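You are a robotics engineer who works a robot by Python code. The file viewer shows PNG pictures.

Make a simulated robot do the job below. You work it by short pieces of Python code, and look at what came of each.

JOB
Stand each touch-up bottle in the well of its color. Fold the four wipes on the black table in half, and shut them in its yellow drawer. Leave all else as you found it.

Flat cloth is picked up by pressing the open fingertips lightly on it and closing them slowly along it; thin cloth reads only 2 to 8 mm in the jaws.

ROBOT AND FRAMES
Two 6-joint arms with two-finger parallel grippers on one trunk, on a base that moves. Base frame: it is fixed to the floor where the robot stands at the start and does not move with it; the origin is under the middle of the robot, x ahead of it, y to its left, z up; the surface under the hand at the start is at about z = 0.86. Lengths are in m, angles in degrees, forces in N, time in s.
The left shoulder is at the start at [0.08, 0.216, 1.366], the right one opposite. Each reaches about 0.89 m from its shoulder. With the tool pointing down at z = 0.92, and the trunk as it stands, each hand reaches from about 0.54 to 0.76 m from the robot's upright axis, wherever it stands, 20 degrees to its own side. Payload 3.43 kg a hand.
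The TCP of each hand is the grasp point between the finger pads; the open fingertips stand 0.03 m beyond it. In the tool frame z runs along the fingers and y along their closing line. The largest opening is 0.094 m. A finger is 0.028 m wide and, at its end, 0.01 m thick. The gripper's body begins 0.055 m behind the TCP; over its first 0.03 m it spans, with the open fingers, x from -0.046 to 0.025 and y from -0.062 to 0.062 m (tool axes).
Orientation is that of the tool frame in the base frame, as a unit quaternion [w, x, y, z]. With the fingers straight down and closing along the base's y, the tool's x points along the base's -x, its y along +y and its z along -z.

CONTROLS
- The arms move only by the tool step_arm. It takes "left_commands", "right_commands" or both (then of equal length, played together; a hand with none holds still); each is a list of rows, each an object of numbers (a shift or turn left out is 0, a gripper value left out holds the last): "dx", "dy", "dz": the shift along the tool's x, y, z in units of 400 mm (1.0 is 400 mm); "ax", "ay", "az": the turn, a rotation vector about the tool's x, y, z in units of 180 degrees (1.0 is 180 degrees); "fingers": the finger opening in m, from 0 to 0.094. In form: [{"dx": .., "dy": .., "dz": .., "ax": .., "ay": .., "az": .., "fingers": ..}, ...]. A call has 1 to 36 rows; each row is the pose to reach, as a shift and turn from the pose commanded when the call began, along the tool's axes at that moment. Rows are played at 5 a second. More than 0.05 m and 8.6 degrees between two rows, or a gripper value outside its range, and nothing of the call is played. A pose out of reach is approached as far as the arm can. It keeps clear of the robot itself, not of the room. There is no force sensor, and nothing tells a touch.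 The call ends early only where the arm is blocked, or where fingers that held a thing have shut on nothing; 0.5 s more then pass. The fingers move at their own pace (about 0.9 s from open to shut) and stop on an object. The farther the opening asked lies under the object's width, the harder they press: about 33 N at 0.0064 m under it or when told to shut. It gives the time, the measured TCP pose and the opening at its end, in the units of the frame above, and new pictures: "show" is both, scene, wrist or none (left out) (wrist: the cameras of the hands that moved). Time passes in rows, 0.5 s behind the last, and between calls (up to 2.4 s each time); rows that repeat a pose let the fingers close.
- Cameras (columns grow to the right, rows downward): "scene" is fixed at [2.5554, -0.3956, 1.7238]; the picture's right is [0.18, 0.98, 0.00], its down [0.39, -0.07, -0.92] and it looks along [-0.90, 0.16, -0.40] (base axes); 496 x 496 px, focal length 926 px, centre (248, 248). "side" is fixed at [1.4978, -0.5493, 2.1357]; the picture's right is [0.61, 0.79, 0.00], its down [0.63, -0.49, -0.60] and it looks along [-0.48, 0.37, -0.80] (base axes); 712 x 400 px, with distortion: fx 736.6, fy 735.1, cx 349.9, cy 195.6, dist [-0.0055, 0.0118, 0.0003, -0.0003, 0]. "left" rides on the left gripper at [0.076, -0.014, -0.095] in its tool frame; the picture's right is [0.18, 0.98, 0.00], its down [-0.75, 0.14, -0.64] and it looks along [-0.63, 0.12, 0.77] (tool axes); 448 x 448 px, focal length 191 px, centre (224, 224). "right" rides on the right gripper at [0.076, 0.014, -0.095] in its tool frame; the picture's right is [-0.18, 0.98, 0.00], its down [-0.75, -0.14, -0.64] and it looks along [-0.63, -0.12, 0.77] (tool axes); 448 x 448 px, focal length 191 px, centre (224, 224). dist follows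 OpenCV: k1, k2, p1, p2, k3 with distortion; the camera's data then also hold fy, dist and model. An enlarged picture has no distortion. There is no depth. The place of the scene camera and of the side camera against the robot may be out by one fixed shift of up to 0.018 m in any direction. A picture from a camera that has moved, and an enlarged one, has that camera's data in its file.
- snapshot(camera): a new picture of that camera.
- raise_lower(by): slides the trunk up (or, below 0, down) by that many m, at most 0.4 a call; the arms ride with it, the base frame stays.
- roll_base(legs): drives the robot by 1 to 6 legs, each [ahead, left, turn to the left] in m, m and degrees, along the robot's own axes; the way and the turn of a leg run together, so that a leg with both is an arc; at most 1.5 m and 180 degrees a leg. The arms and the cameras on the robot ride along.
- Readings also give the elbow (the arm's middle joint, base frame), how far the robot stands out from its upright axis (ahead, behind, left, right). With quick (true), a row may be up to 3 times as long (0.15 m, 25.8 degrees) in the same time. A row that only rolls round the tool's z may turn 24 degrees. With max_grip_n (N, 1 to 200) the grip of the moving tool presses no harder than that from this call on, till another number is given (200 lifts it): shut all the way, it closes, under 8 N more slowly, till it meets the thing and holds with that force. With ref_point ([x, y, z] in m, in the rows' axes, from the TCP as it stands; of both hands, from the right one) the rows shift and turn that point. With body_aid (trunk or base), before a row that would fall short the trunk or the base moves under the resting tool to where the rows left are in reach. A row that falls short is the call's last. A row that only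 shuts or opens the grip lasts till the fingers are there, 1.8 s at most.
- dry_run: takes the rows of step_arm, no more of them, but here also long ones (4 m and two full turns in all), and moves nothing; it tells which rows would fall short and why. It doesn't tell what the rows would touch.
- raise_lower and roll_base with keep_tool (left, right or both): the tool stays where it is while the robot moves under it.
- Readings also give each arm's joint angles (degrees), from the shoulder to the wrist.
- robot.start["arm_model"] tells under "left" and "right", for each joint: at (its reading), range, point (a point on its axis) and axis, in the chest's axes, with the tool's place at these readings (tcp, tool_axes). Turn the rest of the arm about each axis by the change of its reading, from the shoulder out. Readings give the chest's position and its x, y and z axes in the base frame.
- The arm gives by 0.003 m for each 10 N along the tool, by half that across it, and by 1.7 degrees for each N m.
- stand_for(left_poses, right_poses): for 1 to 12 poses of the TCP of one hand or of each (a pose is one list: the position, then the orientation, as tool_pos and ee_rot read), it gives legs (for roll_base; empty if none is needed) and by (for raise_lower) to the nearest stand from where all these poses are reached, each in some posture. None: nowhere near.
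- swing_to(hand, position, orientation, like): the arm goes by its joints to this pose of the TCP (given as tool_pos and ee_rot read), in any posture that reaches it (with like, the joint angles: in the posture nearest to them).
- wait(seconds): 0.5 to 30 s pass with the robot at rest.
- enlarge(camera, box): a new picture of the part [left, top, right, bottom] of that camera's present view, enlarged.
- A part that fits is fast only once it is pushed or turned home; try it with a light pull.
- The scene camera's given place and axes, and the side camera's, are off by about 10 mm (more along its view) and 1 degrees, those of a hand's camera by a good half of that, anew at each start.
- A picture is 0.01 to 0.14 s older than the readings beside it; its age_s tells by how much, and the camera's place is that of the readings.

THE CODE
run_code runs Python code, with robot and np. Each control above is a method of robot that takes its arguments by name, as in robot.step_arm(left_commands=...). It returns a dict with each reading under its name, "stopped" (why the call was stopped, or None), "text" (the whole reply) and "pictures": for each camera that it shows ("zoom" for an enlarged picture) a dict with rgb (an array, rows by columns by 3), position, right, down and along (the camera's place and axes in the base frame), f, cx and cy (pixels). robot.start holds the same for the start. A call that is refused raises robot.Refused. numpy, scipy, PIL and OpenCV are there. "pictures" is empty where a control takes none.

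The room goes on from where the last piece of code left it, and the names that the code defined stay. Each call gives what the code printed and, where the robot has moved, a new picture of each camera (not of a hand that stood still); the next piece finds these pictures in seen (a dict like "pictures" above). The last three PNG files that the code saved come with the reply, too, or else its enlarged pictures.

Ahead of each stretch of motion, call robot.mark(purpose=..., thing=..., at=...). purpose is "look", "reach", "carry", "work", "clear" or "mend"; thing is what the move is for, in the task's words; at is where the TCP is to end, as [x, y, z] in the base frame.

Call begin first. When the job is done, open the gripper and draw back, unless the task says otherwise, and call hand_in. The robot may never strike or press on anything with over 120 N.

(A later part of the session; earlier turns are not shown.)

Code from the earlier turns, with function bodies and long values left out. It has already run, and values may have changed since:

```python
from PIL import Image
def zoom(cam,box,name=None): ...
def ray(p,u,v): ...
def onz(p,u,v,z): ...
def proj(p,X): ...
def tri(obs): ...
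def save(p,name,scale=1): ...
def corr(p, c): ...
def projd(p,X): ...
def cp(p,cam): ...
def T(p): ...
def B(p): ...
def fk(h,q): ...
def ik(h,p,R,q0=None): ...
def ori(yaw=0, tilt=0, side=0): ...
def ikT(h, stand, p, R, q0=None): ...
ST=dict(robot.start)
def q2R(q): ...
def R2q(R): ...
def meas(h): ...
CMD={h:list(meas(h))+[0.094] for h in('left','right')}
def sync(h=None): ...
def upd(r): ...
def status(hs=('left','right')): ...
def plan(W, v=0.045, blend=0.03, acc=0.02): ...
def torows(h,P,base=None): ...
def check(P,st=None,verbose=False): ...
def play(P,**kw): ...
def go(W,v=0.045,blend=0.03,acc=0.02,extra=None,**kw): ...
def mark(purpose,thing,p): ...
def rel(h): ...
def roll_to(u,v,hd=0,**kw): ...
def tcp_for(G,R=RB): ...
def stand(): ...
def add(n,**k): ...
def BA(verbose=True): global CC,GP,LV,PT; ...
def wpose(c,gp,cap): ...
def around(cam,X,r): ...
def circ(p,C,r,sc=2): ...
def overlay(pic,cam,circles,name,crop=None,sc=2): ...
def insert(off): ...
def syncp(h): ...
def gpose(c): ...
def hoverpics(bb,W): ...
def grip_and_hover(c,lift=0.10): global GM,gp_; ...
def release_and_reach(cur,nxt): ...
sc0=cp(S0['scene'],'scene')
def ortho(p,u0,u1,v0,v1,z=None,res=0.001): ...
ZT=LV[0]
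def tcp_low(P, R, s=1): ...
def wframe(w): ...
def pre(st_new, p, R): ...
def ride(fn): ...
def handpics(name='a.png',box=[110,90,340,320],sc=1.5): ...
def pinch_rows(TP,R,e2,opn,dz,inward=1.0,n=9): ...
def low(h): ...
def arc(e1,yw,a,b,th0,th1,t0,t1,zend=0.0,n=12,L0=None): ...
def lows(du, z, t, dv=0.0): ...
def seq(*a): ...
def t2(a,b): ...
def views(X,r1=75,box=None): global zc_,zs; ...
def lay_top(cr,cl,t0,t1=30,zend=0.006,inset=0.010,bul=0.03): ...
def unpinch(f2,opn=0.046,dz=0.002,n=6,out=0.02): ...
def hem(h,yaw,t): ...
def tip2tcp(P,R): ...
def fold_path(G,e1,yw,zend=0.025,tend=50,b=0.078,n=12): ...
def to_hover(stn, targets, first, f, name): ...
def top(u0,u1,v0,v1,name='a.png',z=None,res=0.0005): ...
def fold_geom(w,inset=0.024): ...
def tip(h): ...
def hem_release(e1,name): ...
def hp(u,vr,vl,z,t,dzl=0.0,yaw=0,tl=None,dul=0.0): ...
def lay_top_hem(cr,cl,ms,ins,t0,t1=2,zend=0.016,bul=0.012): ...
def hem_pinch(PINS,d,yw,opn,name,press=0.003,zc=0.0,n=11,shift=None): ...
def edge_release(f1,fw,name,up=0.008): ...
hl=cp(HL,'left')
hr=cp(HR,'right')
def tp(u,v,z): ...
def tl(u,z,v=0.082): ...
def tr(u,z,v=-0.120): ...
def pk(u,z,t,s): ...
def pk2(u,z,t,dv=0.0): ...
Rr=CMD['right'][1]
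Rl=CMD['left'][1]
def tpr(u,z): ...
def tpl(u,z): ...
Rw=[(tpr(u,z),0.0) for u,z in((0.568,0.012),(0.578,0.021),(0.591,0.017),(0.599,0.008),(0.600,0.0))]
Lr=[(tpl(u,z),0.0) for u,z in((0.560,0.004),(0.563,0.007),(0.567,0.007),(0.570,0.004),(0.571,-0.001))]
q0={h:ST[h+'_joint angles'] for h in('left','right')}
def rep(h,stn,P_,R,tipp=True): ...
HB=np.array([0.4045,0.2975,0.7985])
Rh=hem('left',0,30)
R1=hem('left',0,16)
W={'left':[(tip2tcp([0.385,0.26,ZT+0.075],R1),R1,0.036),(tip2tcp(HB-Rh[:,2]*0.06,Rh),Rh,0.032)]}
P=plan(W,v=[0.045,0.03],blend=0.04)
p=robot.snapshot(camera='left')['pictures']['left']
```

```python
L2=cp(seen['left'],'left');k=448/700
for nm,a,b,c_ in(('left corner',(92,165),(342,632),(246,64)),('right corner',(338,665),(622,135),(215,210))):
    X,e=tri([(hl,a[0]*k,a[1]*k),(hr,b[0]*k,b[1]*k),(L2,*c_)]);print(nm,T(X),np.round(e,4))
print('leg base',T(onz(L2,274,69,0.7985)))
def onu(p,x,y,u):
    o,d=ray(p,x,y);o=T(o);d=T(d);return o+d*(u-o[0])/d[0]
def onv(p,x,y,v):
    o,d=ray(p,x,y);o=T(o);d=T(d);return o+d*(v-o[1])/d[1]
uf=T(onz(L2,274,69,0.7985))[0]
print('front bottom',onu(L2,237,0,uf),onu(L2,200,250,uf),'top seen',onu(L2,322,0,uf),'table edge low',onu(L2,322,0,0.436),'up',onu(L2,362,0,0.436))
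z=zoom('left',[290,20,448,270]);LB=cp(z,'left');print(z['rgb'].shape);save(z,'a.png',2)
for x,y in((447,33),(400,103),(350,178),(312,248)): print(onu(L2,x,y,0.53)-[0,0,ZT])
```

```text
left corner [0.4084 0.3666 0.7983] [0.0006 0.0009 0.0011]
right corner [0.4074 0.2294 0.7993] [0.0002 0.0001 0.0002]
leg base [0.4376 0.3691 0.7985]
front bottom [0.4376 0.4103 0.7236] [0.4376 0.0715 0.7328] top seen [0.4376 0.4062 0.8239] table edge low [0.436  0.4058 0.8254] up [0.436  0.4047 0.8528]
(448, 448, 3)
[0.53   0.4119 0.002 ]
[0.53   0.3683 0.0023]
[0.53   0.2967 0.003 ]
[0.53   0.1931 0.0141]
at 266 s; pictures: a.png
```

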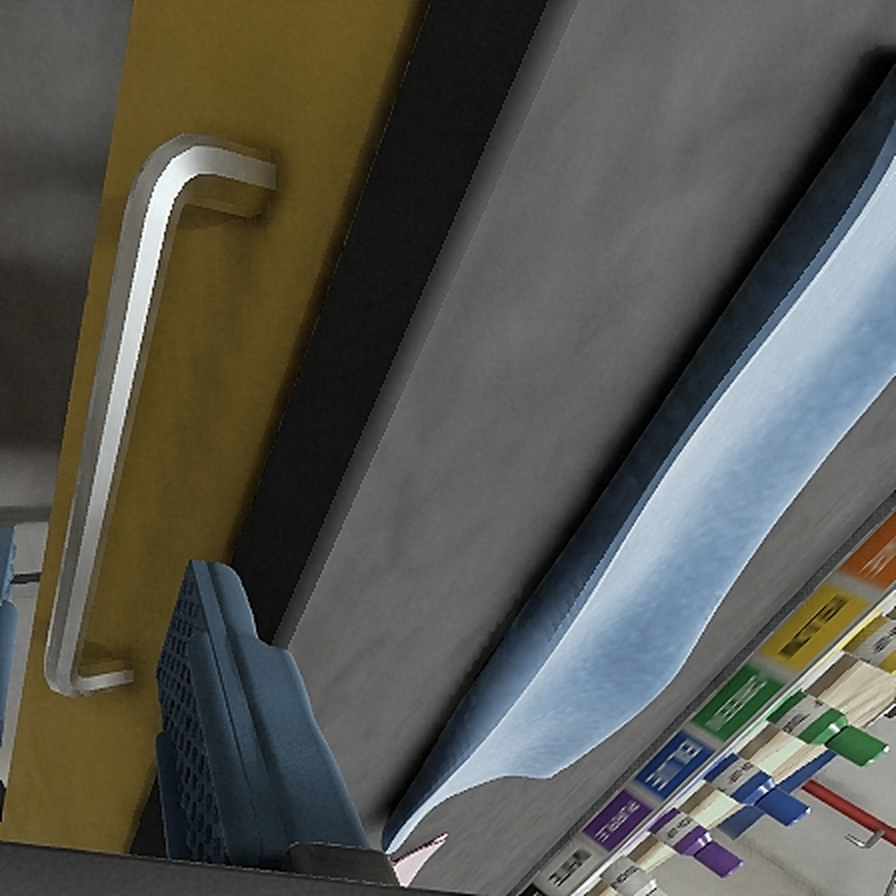

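```python
syncp('left')
def hg(du,t,dep=0.016):
    R=hem('left',0,t);return tip2tcp(HB+[-du,0,0]+R[:,2]*dep,R),R
mark('reach','yellow drawer',hg(0,30)[0])
go({'left':[(*hg(0,30,-0.02),0.026),(*hg(0,30),0.026)]},v=[0.02,0.012],blend=0.01,extra=[0.0]);status()
assert 0.006<ST['left_finger_gap']<0.018
mark('work','yellow drawer',hg(0.12,20)[0])
P=plan({'left':[(*hg(0.02,30),0.0),(*hg(0.12,20),0.0)]},v=[0.007,0.02],blend=0.01);assert check(P,verbose=True);play(P);status()
p=robot.snapshot(camera='left')['pictures']['left'];Image.fromarray(p['rgb'].astype('uint8')).rotate(180).resize((900,900),Image.LANCZOS).save('a.png')
```

```text
left [0.3996 0.2978 0.8111] err mm [2.1 0.3 0.5] deg [ 0.1 -0.2  0.3] gap 0.0119 [16.1, -3.9, 0.0, 97.6, 8.5, -64.7, -107.3]
right [ 0.55   -0.101   0.9868] err mm [ 2.5 -0.9  0.6] deg [0.2 0.1 0.2] gap 0.0491 [-12.3, 42.8, 0.0, 65.3, 0.2, -108.2, -80.1]
stand [-0.1026 -0.009  -0.1841  1.3693] t 268.8
left rows 8 worst 0.0 min [  17.  -17.    0.   99.    7.  -77. -112.] max [  22.   -5.    0.  112.    9.  -65. -108.] elbow z 1.005
left [0.2824 0.2976 0.8128] err mm [2.7 0.1 1.1] deg [ 0.8 -1.2  0.3] gap 0.0119 [21.1, -17.3, 0.0, 112.5, 7.0, -75.1, -111.4]
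right [ 0.5496 -0.1006  0.9869] err mm [ 2.2 -0.5  0.7] deg [0.2 0.1 0.2] gap 0.0491 [-12.3, 42.8, 0.0, 65.3, 0.2, -108.2, -80.1]
stand [-0.1029 -0.0086 -0.1731  1.3693] t 270.8
at 271 s; pictures: scene, left, side, a.png
```

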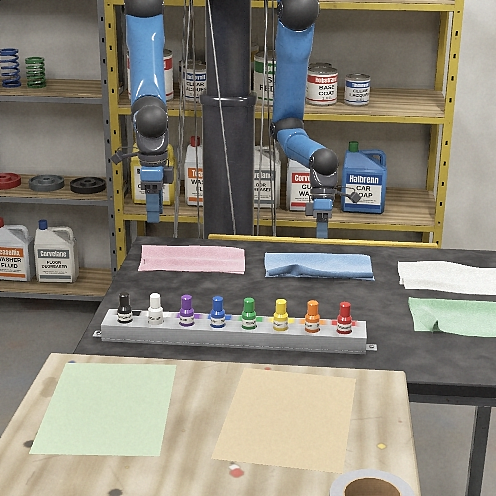

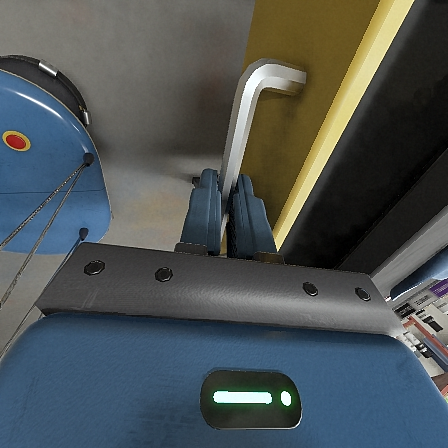

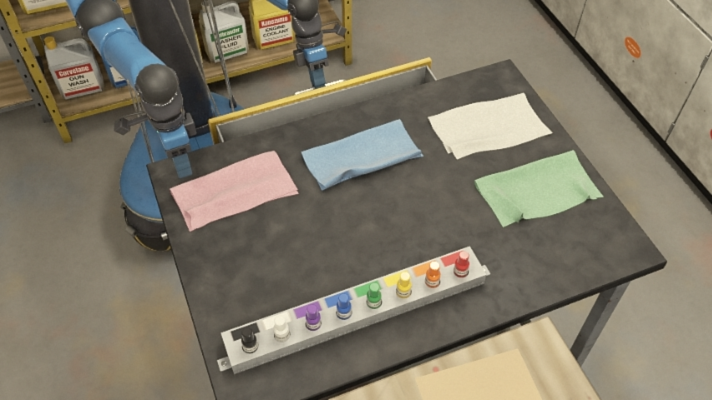

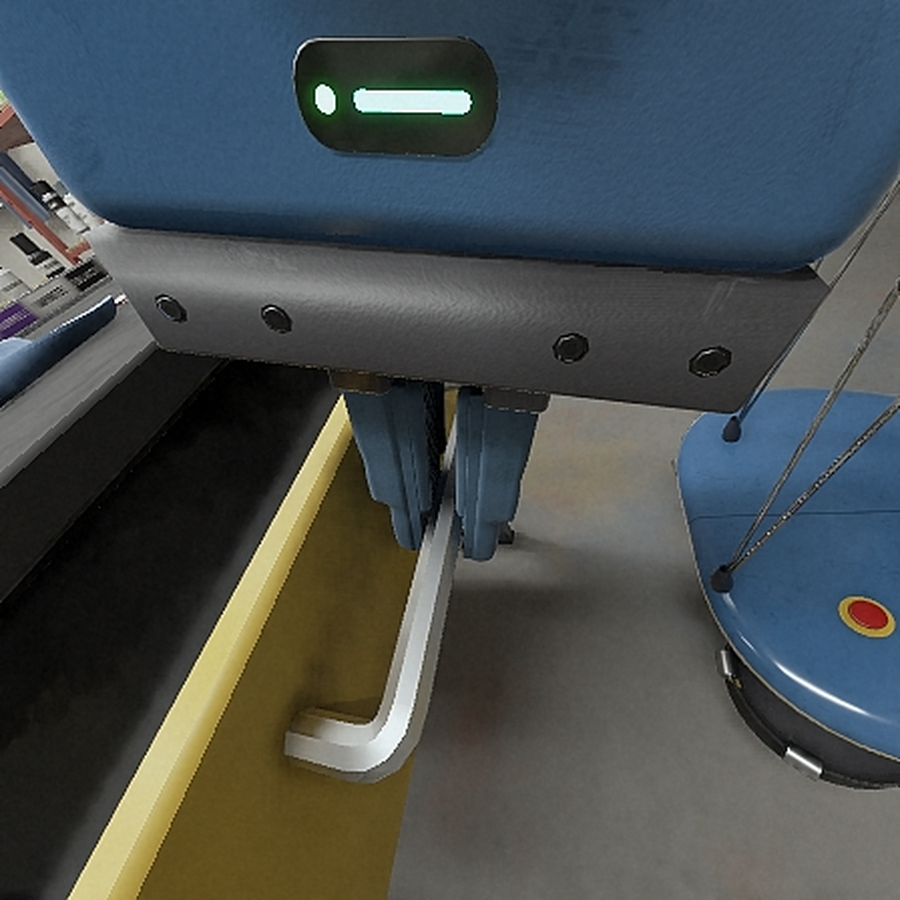

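```python
mark('work','yellow drawer',hg(0.29,4)[0])
P=plan({'left':[(*hg(0.20,13),0.0),(*hg(0.29,4),0.0)]},v=[0.018,0.0055],blend=0.01);assert check(P,verbose=True)
d=robot.dry_run(left_commands=torows('left',P['left']));print(d['text'][:400])
if 'short' not in d['text'] or 'no row' in d['text'].lower() or 'none' in d['text'].lower():
    try: play(P)
    finally: status()
```

```text
left rows 21 worst 0.0 min [  22.  -33.    0.  113.    2.  -88. -127.] max [  37.  -18.    0.  125.    7.  -78. -113.] elbow z 1.014
left hand would fall short: row 4, 5, 6, 7, 8, 9, 10, 11, 12, 13, 14, 15, 16, 17, 18, 19, 20, 21 (row 4: the arm would meet the robot's body; short by 0.018 m and 2.0 degrees; no clear posture reaches the last pose from here; it does with the base 0.0 m ahead and 0.1 to the left; it does with the tool turned by [26.0, 15.0, 2.0] degrees about the base axes; with body_aid the robot looks for a plac
at 271 s; pictures: scene, side
```

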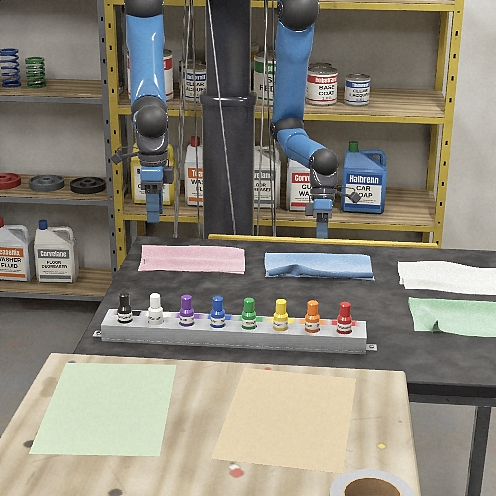

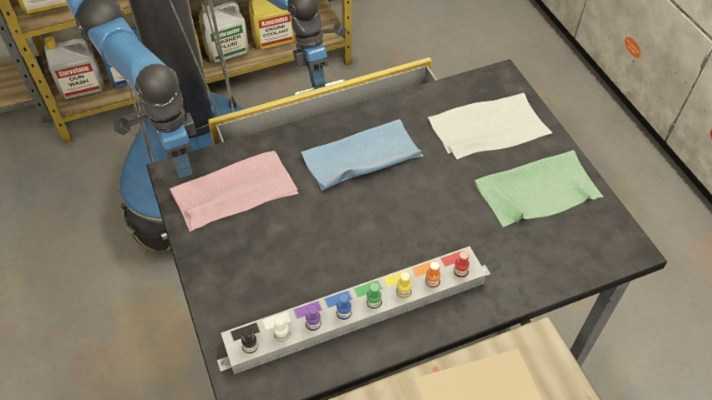

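```python
import re
def dry(stn,W):
    kw={h+'_commands':torows(h,[(*pre(stn,p,R),0.01) for p,R in W[h]]) for h in W}
    return robot.dry_run(**kw)['text']
cz=stand()[3]
for su in(-0.103,-0.14):
  for sv in(0.05,0.08,0.11,0.14):
    stn=(su,sv,0,cz)
    dus=[0.12,0.16,0.20,0.24,0.27,0.29,0.31,0.33]
    t=dry(stn,{'left':[hg(du,max(0,20-(du-0.12)*95)) for du in dus]})
    print(su,sv,t[:150].replace('\n',' '))
```

```text
-0.103 0.05 left hand would fall short: row 7, 8 (row 7: the arm would meet the robot's body; short by 0.011 m and 1.0 degrees; no clear posture reaches the last 
-0.103 0.08 every row is in reach
-0.103 0.11 every row is in reach
-0.103 0.14 every row is in reach
-0.14 0.05 every row is in reach
-0.14 0.08 every row is in reach
-0.14 0.11 every row is in reach
-0.14 0.14 every row is in reach
at 271 s; pictures: scene, side
```

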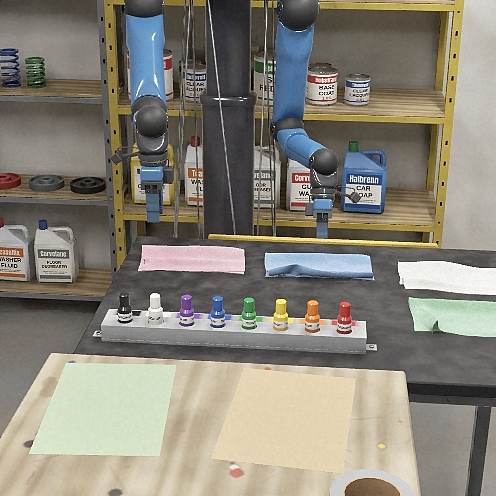

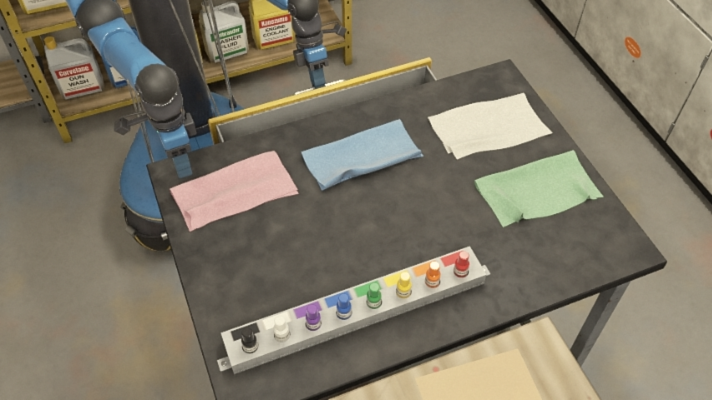

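```python
z=zoom('side',[190,30,460,182]);save(z,'b.png',2);zd=cp(z,'side')
stn=(-0.103,0.145,0,cz)
def both(u,vr,vl,z,t): return {'right':(tip2tcp([u,vr,z],hem('right',0,t)),hem('right',0,t)),'left':(tip2tcp([u,vl,z],hem('left',0,t)),hem('left',0,t))}
for nm,a,b in(('pink',-0.115,0.09),('blue',0.19,0.39)):
    Wt=seq(both(0.45,a,b,ZT+0.08,30),both(0.52,a,b,ZT+0.01,45),both(0.55,a,b,ZT+0.15,45),both(0.41,0.06,0.265,ZT+0.15,35),both(0.41,0.06,0.265,0.86,25),both(0.28,0.06,0.265,0.745,20),both(0.24,0.06,0.265,0.75,10))
    print(nm,dry(stn,Wt)[:300])
```

```text
pink every row is in reach
blue every row is in reach
at 271 s; pictures: scene, side, b.png
```

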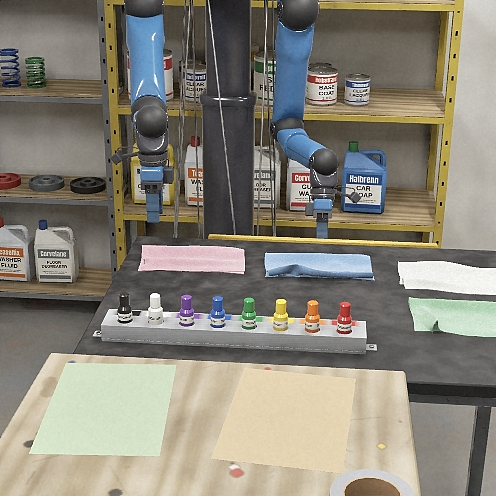

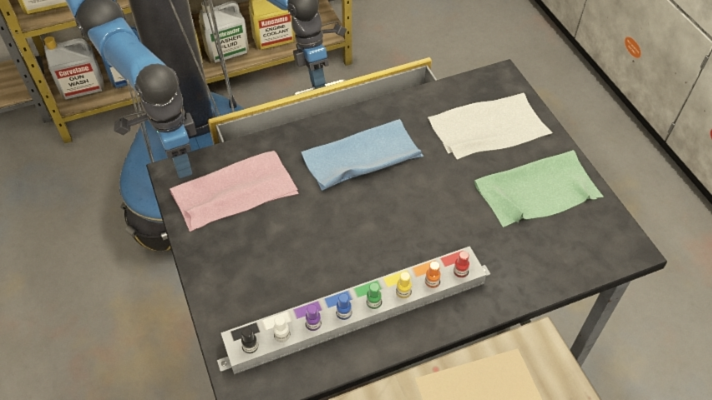

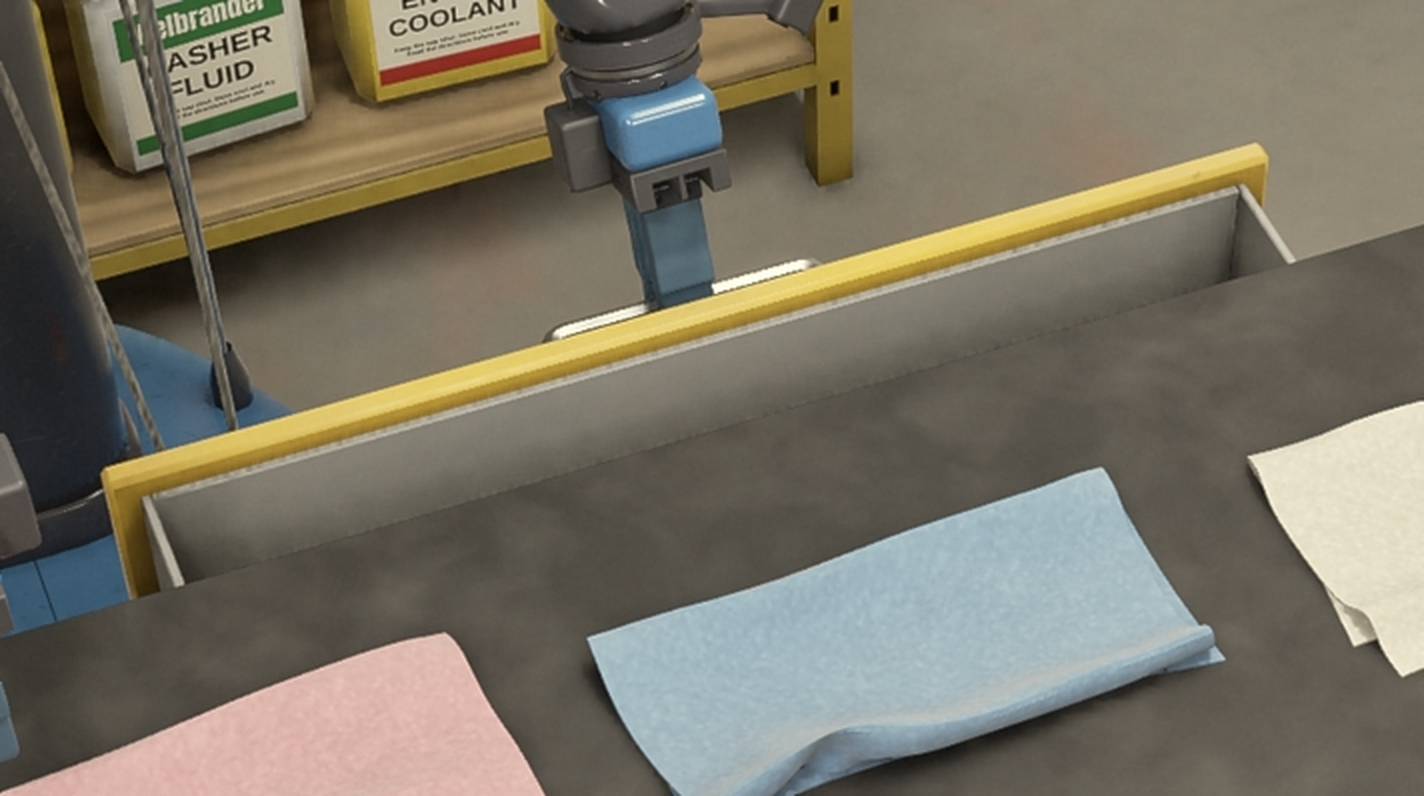

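```python
for px in((108,470),(1257,146),(153,496),(1236,190)): print(px,onu(zd,px[0]/2,px[1]/2,0.339))
mark('work','yellow drawer',hg(0.12,20)[0])
roll_to(-0.103,0.145,0,keep_tool='both');status()
print(ST['stopped'])
```

```text
(108, 470) [ 0.339  -0.0009  0.8457]
(1257, 146) [0.339  0.5853 0.845 ]
(153, 496) [0.339  0.0168 0.8209]
(1236, 190) [0.339  0.576  0.8189]
left [0.2819 0.2975 0.8128] err mm [0. 0. 0.] deg [0. 0. 0.] gap 0.0119 [-15.6, -18.2, 0.0, 113.3, -7.0, -75.9, -73.5]
right [ 0.5488 -0.1041  0.9873] err mm [0. 0. 0.] deg [0. 0. 0.] gap 0.0491 [3.1, 40.3, 0.0, 69.9, 0.2, -110.3, -95.4]
stand [-0.103   0.1433 -0.1188  1.3693] t 274.2
None
at 274 s; pictures: scene, right, side
```

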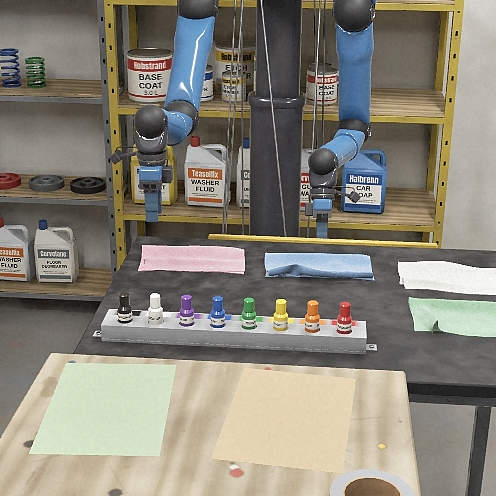

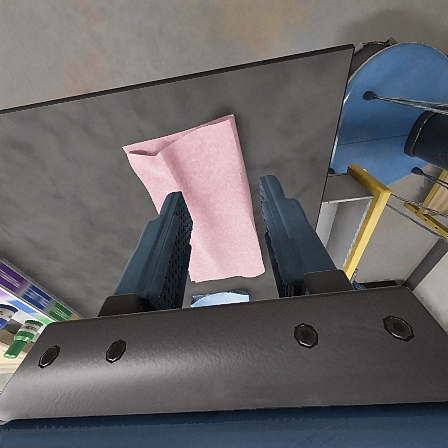

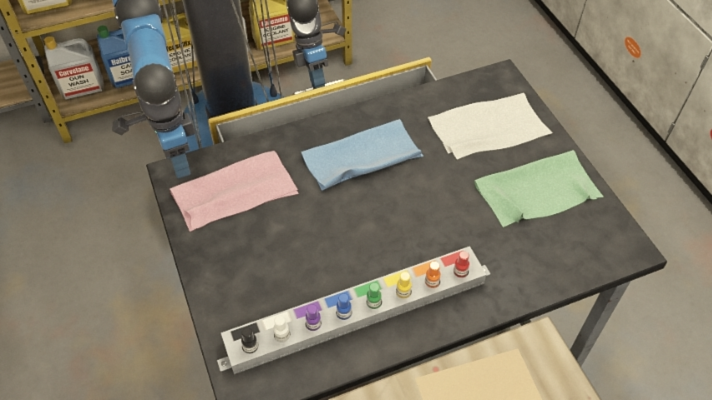

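```python
mark('work','yellow drawer',hg(0.29,4)[0])
P=plan({'left':[(*hg(0.20,13),0.0),(*hg(0.29,4),0.0)]},v=[0.018,0.0055],blend=0.01);assert check(P,verbose=True)
d=robot.dry_run(left_commands=torows('left',P['left']));print(d['text'][:200])
assert d['text'].startswith('every row')
try: play(P)
finally: status()
z=zoom('side',[160,0,460,169]);save(z,'b.png',2);zd=cp(z,'side')
p=robot.snapshot(camera='left')['pictures']['left'];Image.fromarray(p['rgb'].astype('uint8')).rotate(180).resize((900,900),Image.LANCZOS).save('a.png')
```

```text
left rows 21 worst 0.0 min [-27. -36.   0. 114.  -7. -87. -73.] max [-16. -19.   0. 126.  -2. -77. -63.] elbow z 1.015
every row is in reach
left [0.1152 0.2979 0.8144] err mm [1.7 0.4 1.9] deg [ 0.2 -0.8 -0.1] gap 0.0119 [-26.6, -36.0, 0.0, 126.3, -2.5, -86.2, -63.2]
right [ 0.5495 -0.1051  0.9866] err mm [ 0.7 -1.  -0.7] deg [ 0.2  0.  -0. ] gap 0.0491 [3.0, 40.3, 0.0, 69.9, 0.2, -110.3, -95.4]
stand [-0.1021  0.142  -0.1258  1.3693] t 278.9
at 279 s; pictures: scene, left, side, b.png, a.png
```

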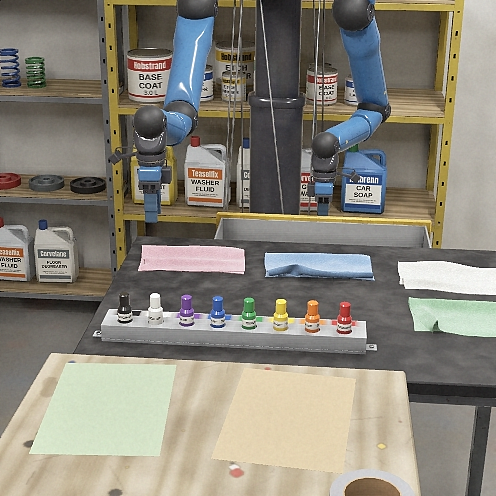

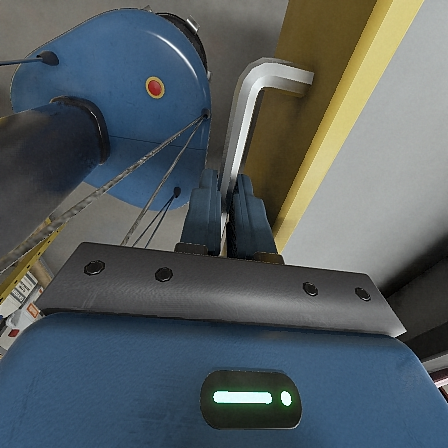

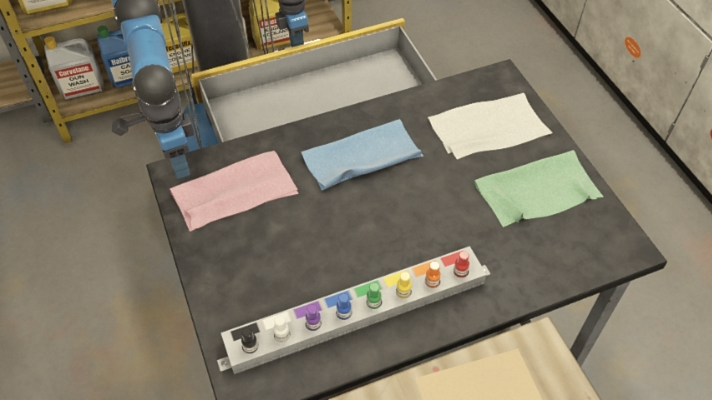

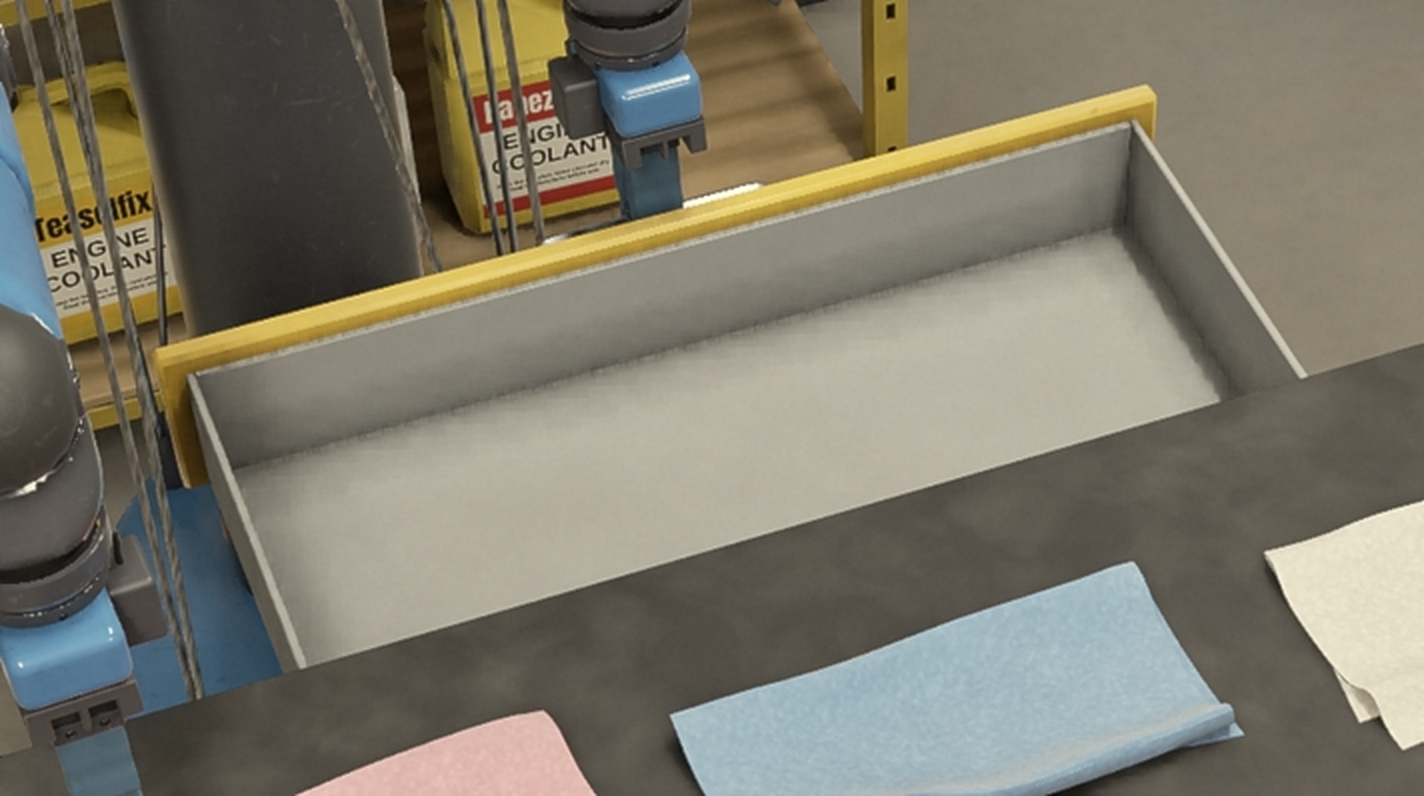

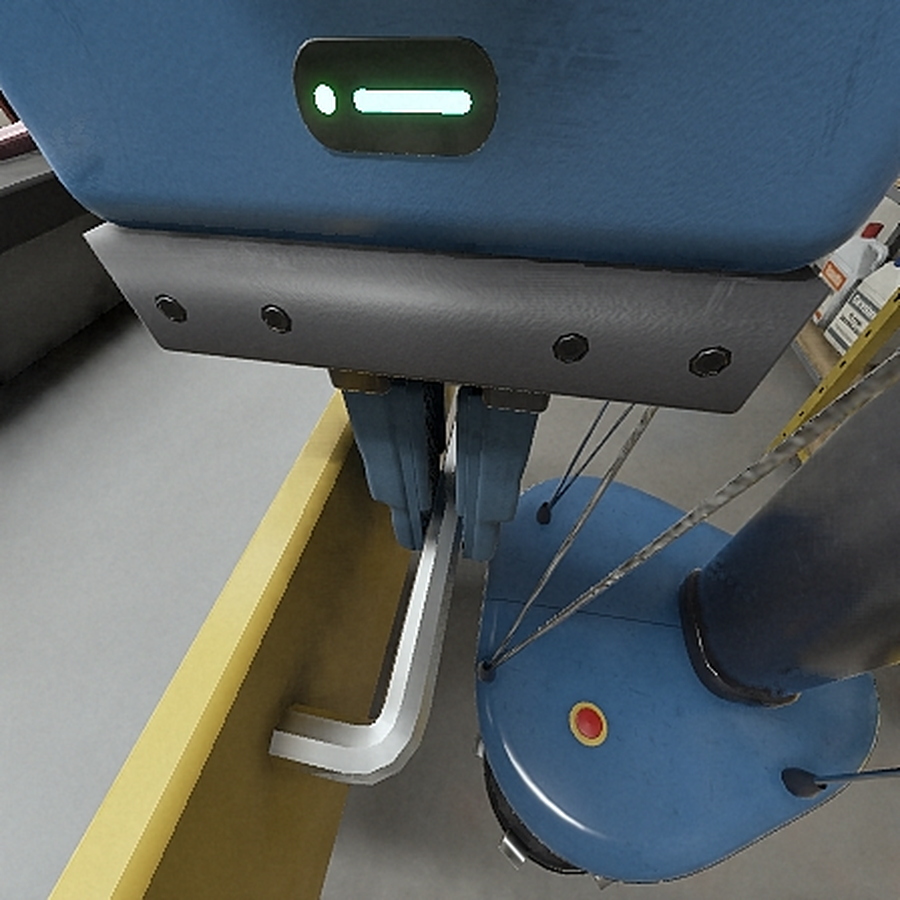

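```python
z=zoom('scene',[205,120,445,360]);save(z,'c.png',2.5);zsn=cp(z,'scene')
z=zoom('scene',[205,195,265,255]);save(z,'a.png',1.5);zs1=cp(z,'scene')
z=zoom('scene',[385,200,445,260]);save(z,'b.png',1.5);zs2=cp(z,'scene')
R2=cp(robot.snapshot(camera='right')['pictures']['right'],'right')
L3=cp(seen['left'],'left')
print('leg base',T(onz(L3,313,78,0.7985)))
```

```text
leg base [0.1462 0.3704 0.7985]
at 279 s; pictures: c.png, a.png, b.png
```

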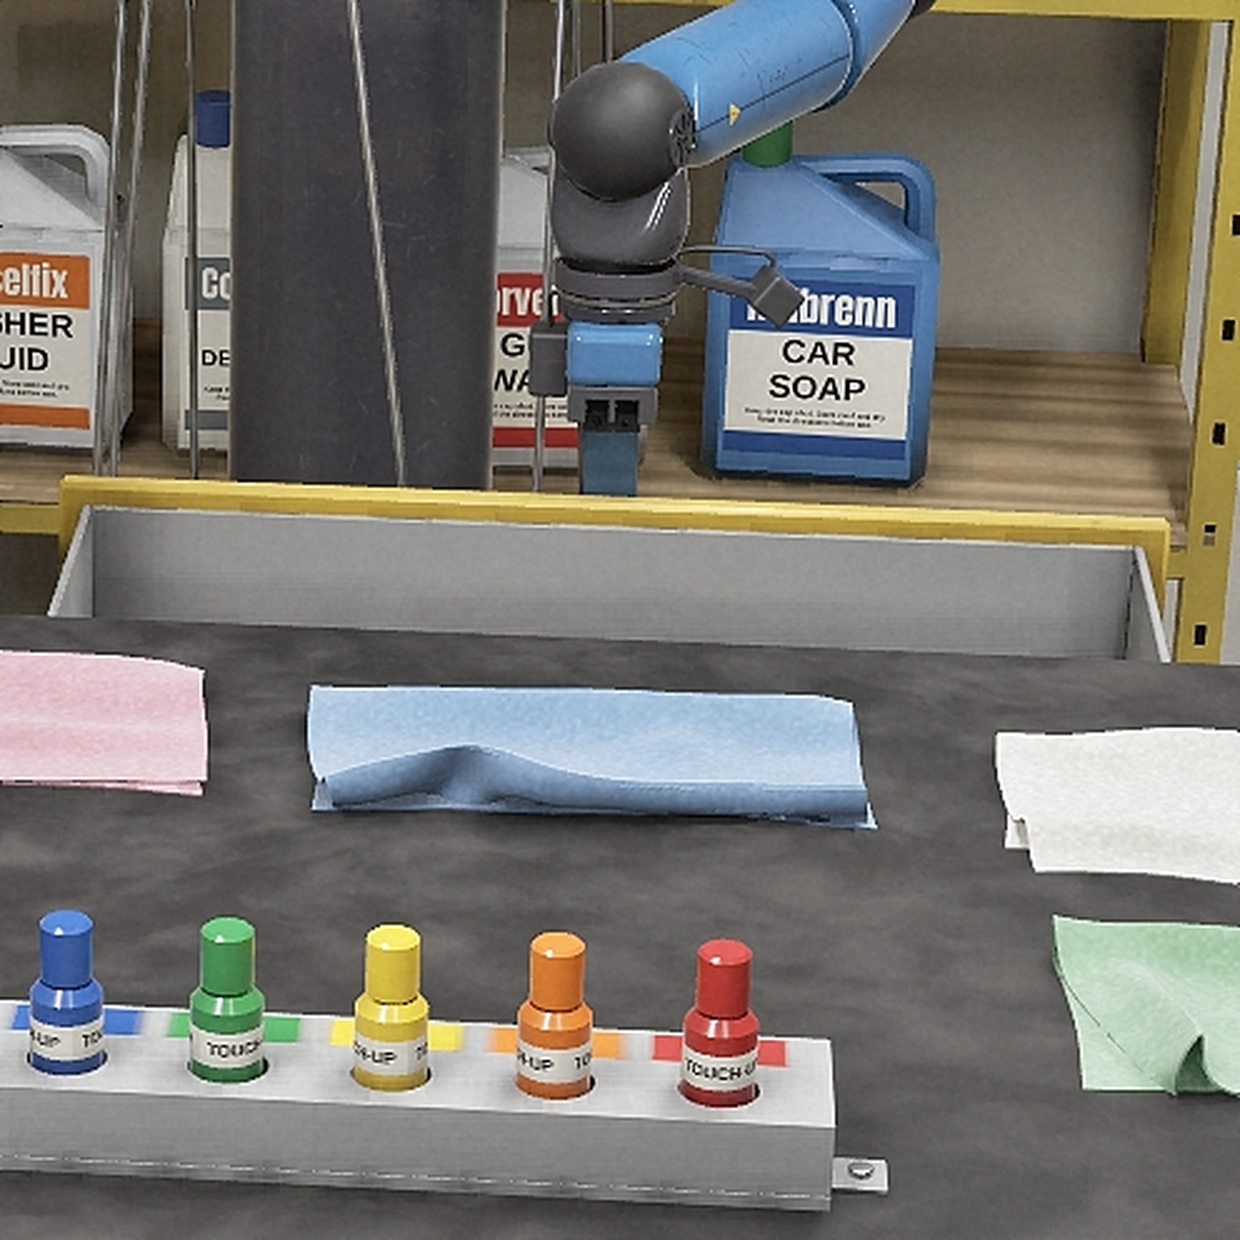

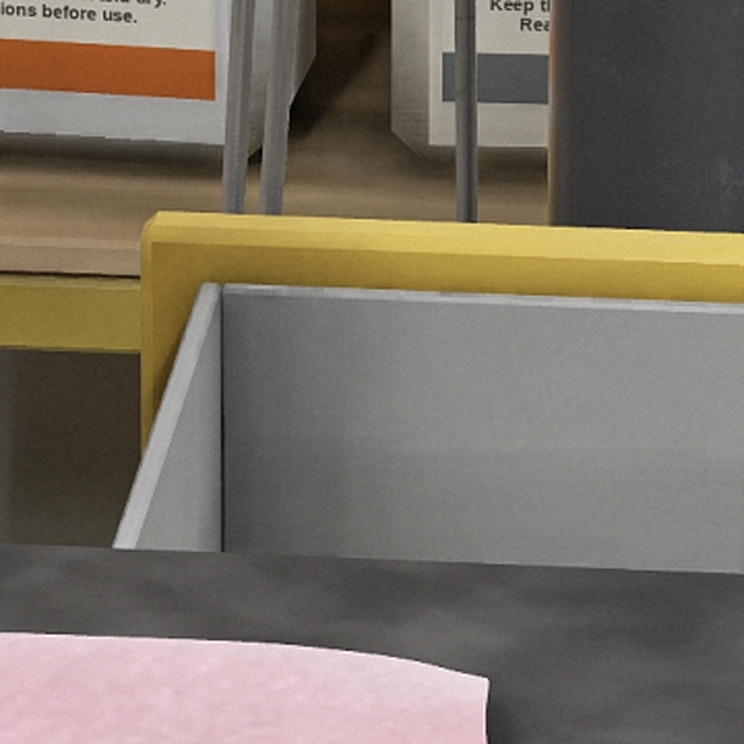

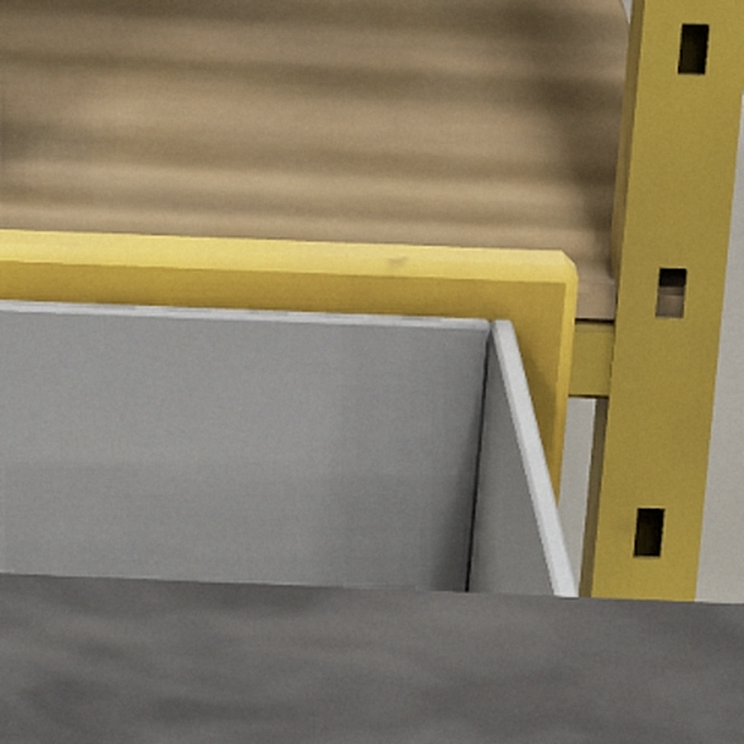

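```python
def tt(*a):
    X,e=tri(list(a));return np.round(T(X),4),np.round(e,4)
a=tt((zd,200/2,379/2),(zs1,221/1.5,291/1.5));b=tt((zd,1132/2,127/2),(zs2,490/1.5,329/1.5));print('inner top corners',a,b)
print('panel top',tt((zd,158/2,351/2),(zs1,153/1.5,222/1.5)),tt((zd,1150/2,89/2),(zs2,568/1.5,262/1.5)))
print('floor',onu(zd,1122/2,228/2,b[0][0]),onv(zd,1122/2,228/2,b[0][1]),onu(zd,240/2,468/2,a[0][0]),onu(zd,700/2,343/2,a[0][0]))
# cables: planes through two picture points in two cameras
def plane(p,a,b):
    o,d1=ray(p,*a);_,d2=ray(p,*b);n=np.cross(d1,d2);return n/np.linalg.norm(n),o
def cable(A,Bb,z):
    (n1,o1),(n2,o2)=plane(*A),plane(*Bb);return T(np.linalg.solve(np.array([n1,n2,[0,0,1]]),[n1@o1,n2@o2,z]))
print('mid cable',[cable((zd,(345/2,5/2),(435/2,268/2)),(zsn,(355/2.5,5/2.5),(402/2.5,482/2.5)),z) for z in(0.3,0.72,0.83,1.0)])
print('right cable',[cable((zd,(55/2,5/2),(197/2,695/2)),(zsn,(122/2.5,5/2.5),(98/2.5,470/2.5)),z) for z in(0.3,0.72,0.83,1.0)])
print('right cable2',[cable((zd,(25/2,5/2),(190/2,695/2)),(zsn,(146/2.5,5/2.5),(114/2.5,470/2.5)),z) for z in(0.3,0.72,0.83,1.0)])
print('left cable',[cable((zd,(503/2,5/2),(540/2,243/2)),(zsn,(562/2.5,5/2.5),(538/2.5,488/2.5)),z) for z in(0.3,0.72,0.83,1.0)])
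print(stand())
```

```text
inner top corners (array([0.1684, 0.0181, 0.8165]), array([0.0003, 0.0003])) (array([0.1661, 0.5794, 0.8148]), array([0.0001, 0.0001]))
panel top (array([0.1483, 0.0008, 0.8253]), array([0.0009, 0.0009])) (array([0.151 , 0.5971, 0.8258]), array([0.0001, 0.0001]))
floor [0.1661 0.577  0.7382] [0.1612 0.5794 0.7334] [0.1684 0.0293 0.7437] [0.1684 0.306  0.7419]
mid cable [array([0.0836, 0.2408, 0.3   ]), array([0.0181, 0.1866, 0.72  ]), array([0.0009, 0.1724, 0.83  ]), array([-0.0256,  0.1505,  1.    ])]
right cable [array([ 0.0358, -0.0189,  0.3   ]), array([-0.0073, -0.0016,  0.72  ]), array([-0.0186,  0.0029,  0.83  ]), array([-0.0361,  0.0098,  1.    ])]
right cable2 [array([ 0.013 , -0.0189,  0.3   ]), array([-0.1245, -0.0032,  0.72  ]), array([-0.1605,  0.001 ,  0.83  ]), array([-0.2162,  0.0074,  1.    ])]
left cable [array([0.0908, 0.2515, 0.3   ]), array([0.0074, 0.2563, 0.72  ]), array([-0.0144,  0.2576,  0.83  ]), array([-0.0481,  0.2595,  1.    ])]
(np.float64(-0.10210007467004245), np.float64(0.14201483990193334), np.float64(-0.12583881128573055), np.float64(1.3692999999999997))
at 279 s; pictures: none, as the robot has not moved
```

```python
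top(0.46,0.72,-0.18,0.46,'a.png',z=ZT+0.012,res=0.0005)
views([0.55,-0.01,ZT],60)
z=zoom('right',[200,90,290,290]);Image.fromarray(z['rgb'].astype('uint8')).save('d.png');RP=cp(z,'right')
import os;os.remove('d.png')
```

```text
at 279 s; pictures: a.png, b.png, c.png
```

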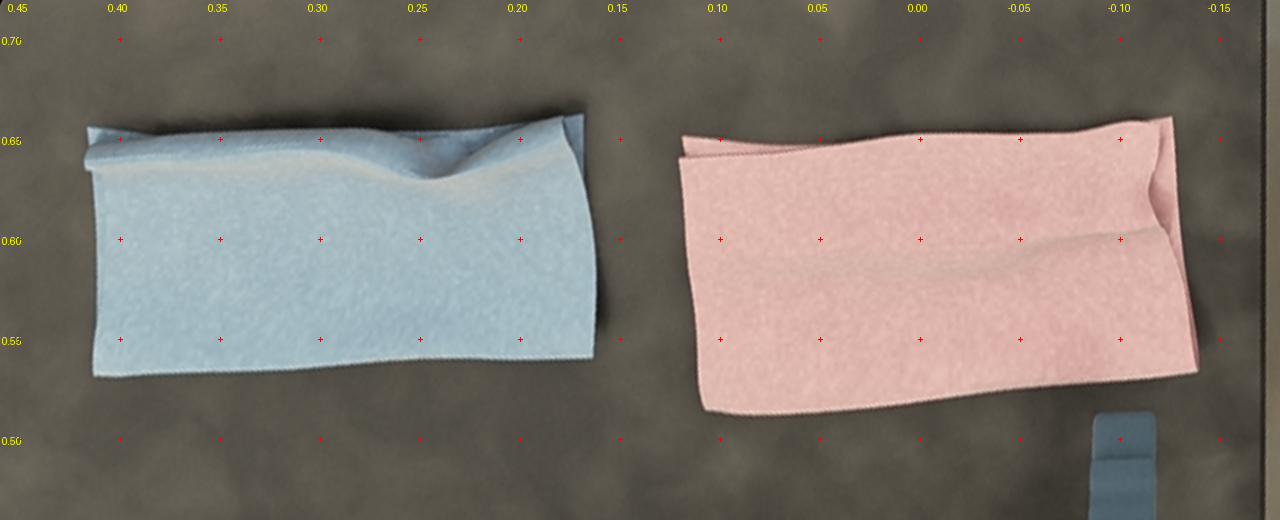

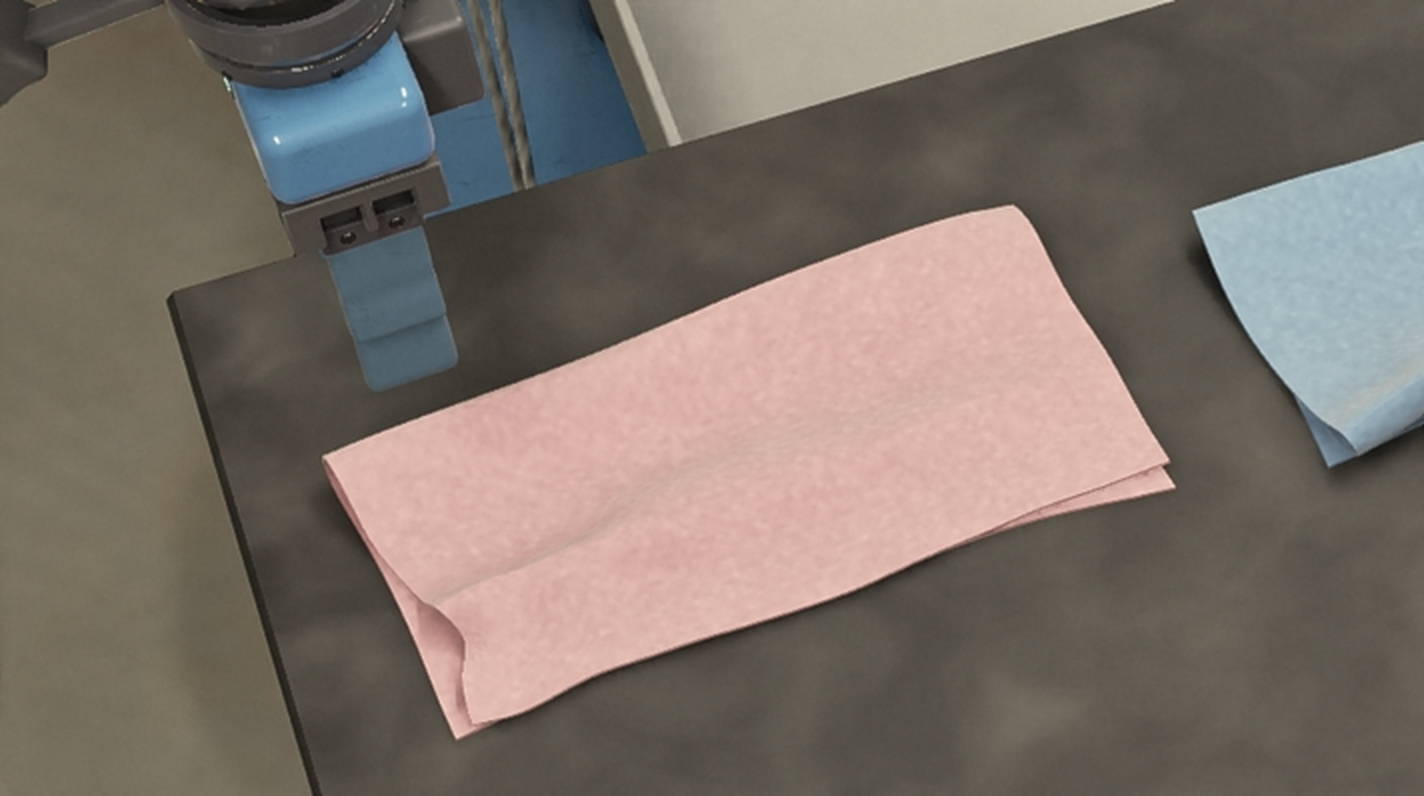

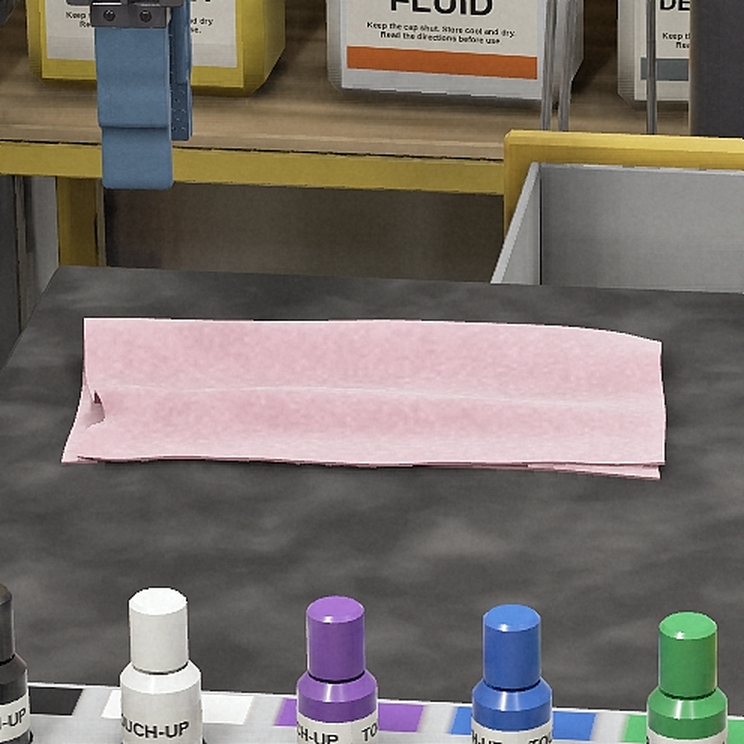

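```python
from scipy import ndimage as ndi
def crease(u0,vs,r=60):
    X=[u0+0.03,float(np.mean(vs)),ZT]
    pa=cp(around('side',X,r),'side');c=projd(sc0,B(X));rr=r*1.15;l=int(np.clip(c[0]-rr,0,496-2*rr));t=int(np.clip(c[1]-rr,0,496-2*rr))
    pb=cp(zoom('scene',[l,t,int(l+2*rr),int(t+2*rr)]),'scene');out=[]
    for v in vs:
        ln=[]
        for p in(pa,pb):
            g=p['rgb'].astype(float).mean(2);us=[]
            for z in(0.005,0.02):
                U=np.arange(u0+0.05,u0-0.06,-0.0003);px=np.array([projd(p,B([u,v,ZT+z])) for u in U])
                val=ndi.map_coordinates(g,[px[:,1]-.5,px[:,0]-.5],order=1,mode='nearest');th=(np.median(val[:40])+np.percentile(val,15))/2
                i=np.argmax(val<th);us.append(U[i])
            ln.append(us)
        (a0,a1),(b0,b1)=ln;s=(b0-a0)/((a1-a0)-(b1-b0));out.append((a0+(a1-a0)*s,v,0.005+0.015*s))
    return np.array(out)
print(np.round(crease(0.52,[-0.13,-0.115,-0.10,-0.06,0,0.04,0.07,0.085,0.10]),4))
print(np.round(crease(0.535,[0.172,0.185,0.2,0.25,0.3,0.35,0.375,0.39,0.403]),4))
print(np.round(crease(0.55,[0.49,0.505,0.52,0.56,0.6,0.65,0.69,0.705,0.72]),4))
print(np.round(crease(0.765,[0.505,0.52,0.535,0.57,0.62,0.67,0.70,0.715,0.73]),4))
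```

```text
[[ 0.5364 -0.13    0.0164]
 [ 0.5344 -0.115   0.0162]
 [ 0.5329 -0.1     0.0159]
 [ 0.5299 -0.06    0.0157]
 [ 0.5218  0.      0.0151]
 [ 0.5156  0.04    0.013 ]
 [ 0.5122  0.07    0.0113]
 [ 0.5106  0.085   0.0097]
 [ 0.5096  0.1     0.0069]]
[[0.5406 0.172  0.0118]
 [0.5407 0.185  0.0124]
 [0.5414 0.2    0.0135]
 [0.5439 0.25   0.016 ]
 [0.5403 0.3    0.0166]
 [0.5362 0.35   0.0146]
 [0.5364 0.375  0.0156]
 [0.5358 0.39   0.0159]
 [0.5331 0.403  0.0136]]
[[0.5457 0.49   0.005 ]
 [0.5466 0.505  0.0058]
 [0.5465 0.52   0.0064]
 [0.5499 0.56   0.0129]
 [0.5512 0.6    0.0119]
 [0.5528 0.65   0.0032]
 [0.5544 0.69   0.0015]
 [0.5578 0.705  0.0048]
 [0.546  0.72   0.0004]]
[[ 0.762   0.505   0.0134]
 [ 0.7616  0.52    0.0131]
 [ 0.7633  0.535   0.0148]
 [ 0.7667  0.57    0.0157]
 [ 0.767   0.62    0.0159]
 [ 0.767   0.67    0.0152]
 [ 0.7713  0.7     0.0185]
 [ 0.7726  0.715   0.0198]
 [ 0.7069  0.73   -0.0111]]
at 279 s; pictures: 438_zoom.png, 439_zoom.png, 440_zoom.png
```

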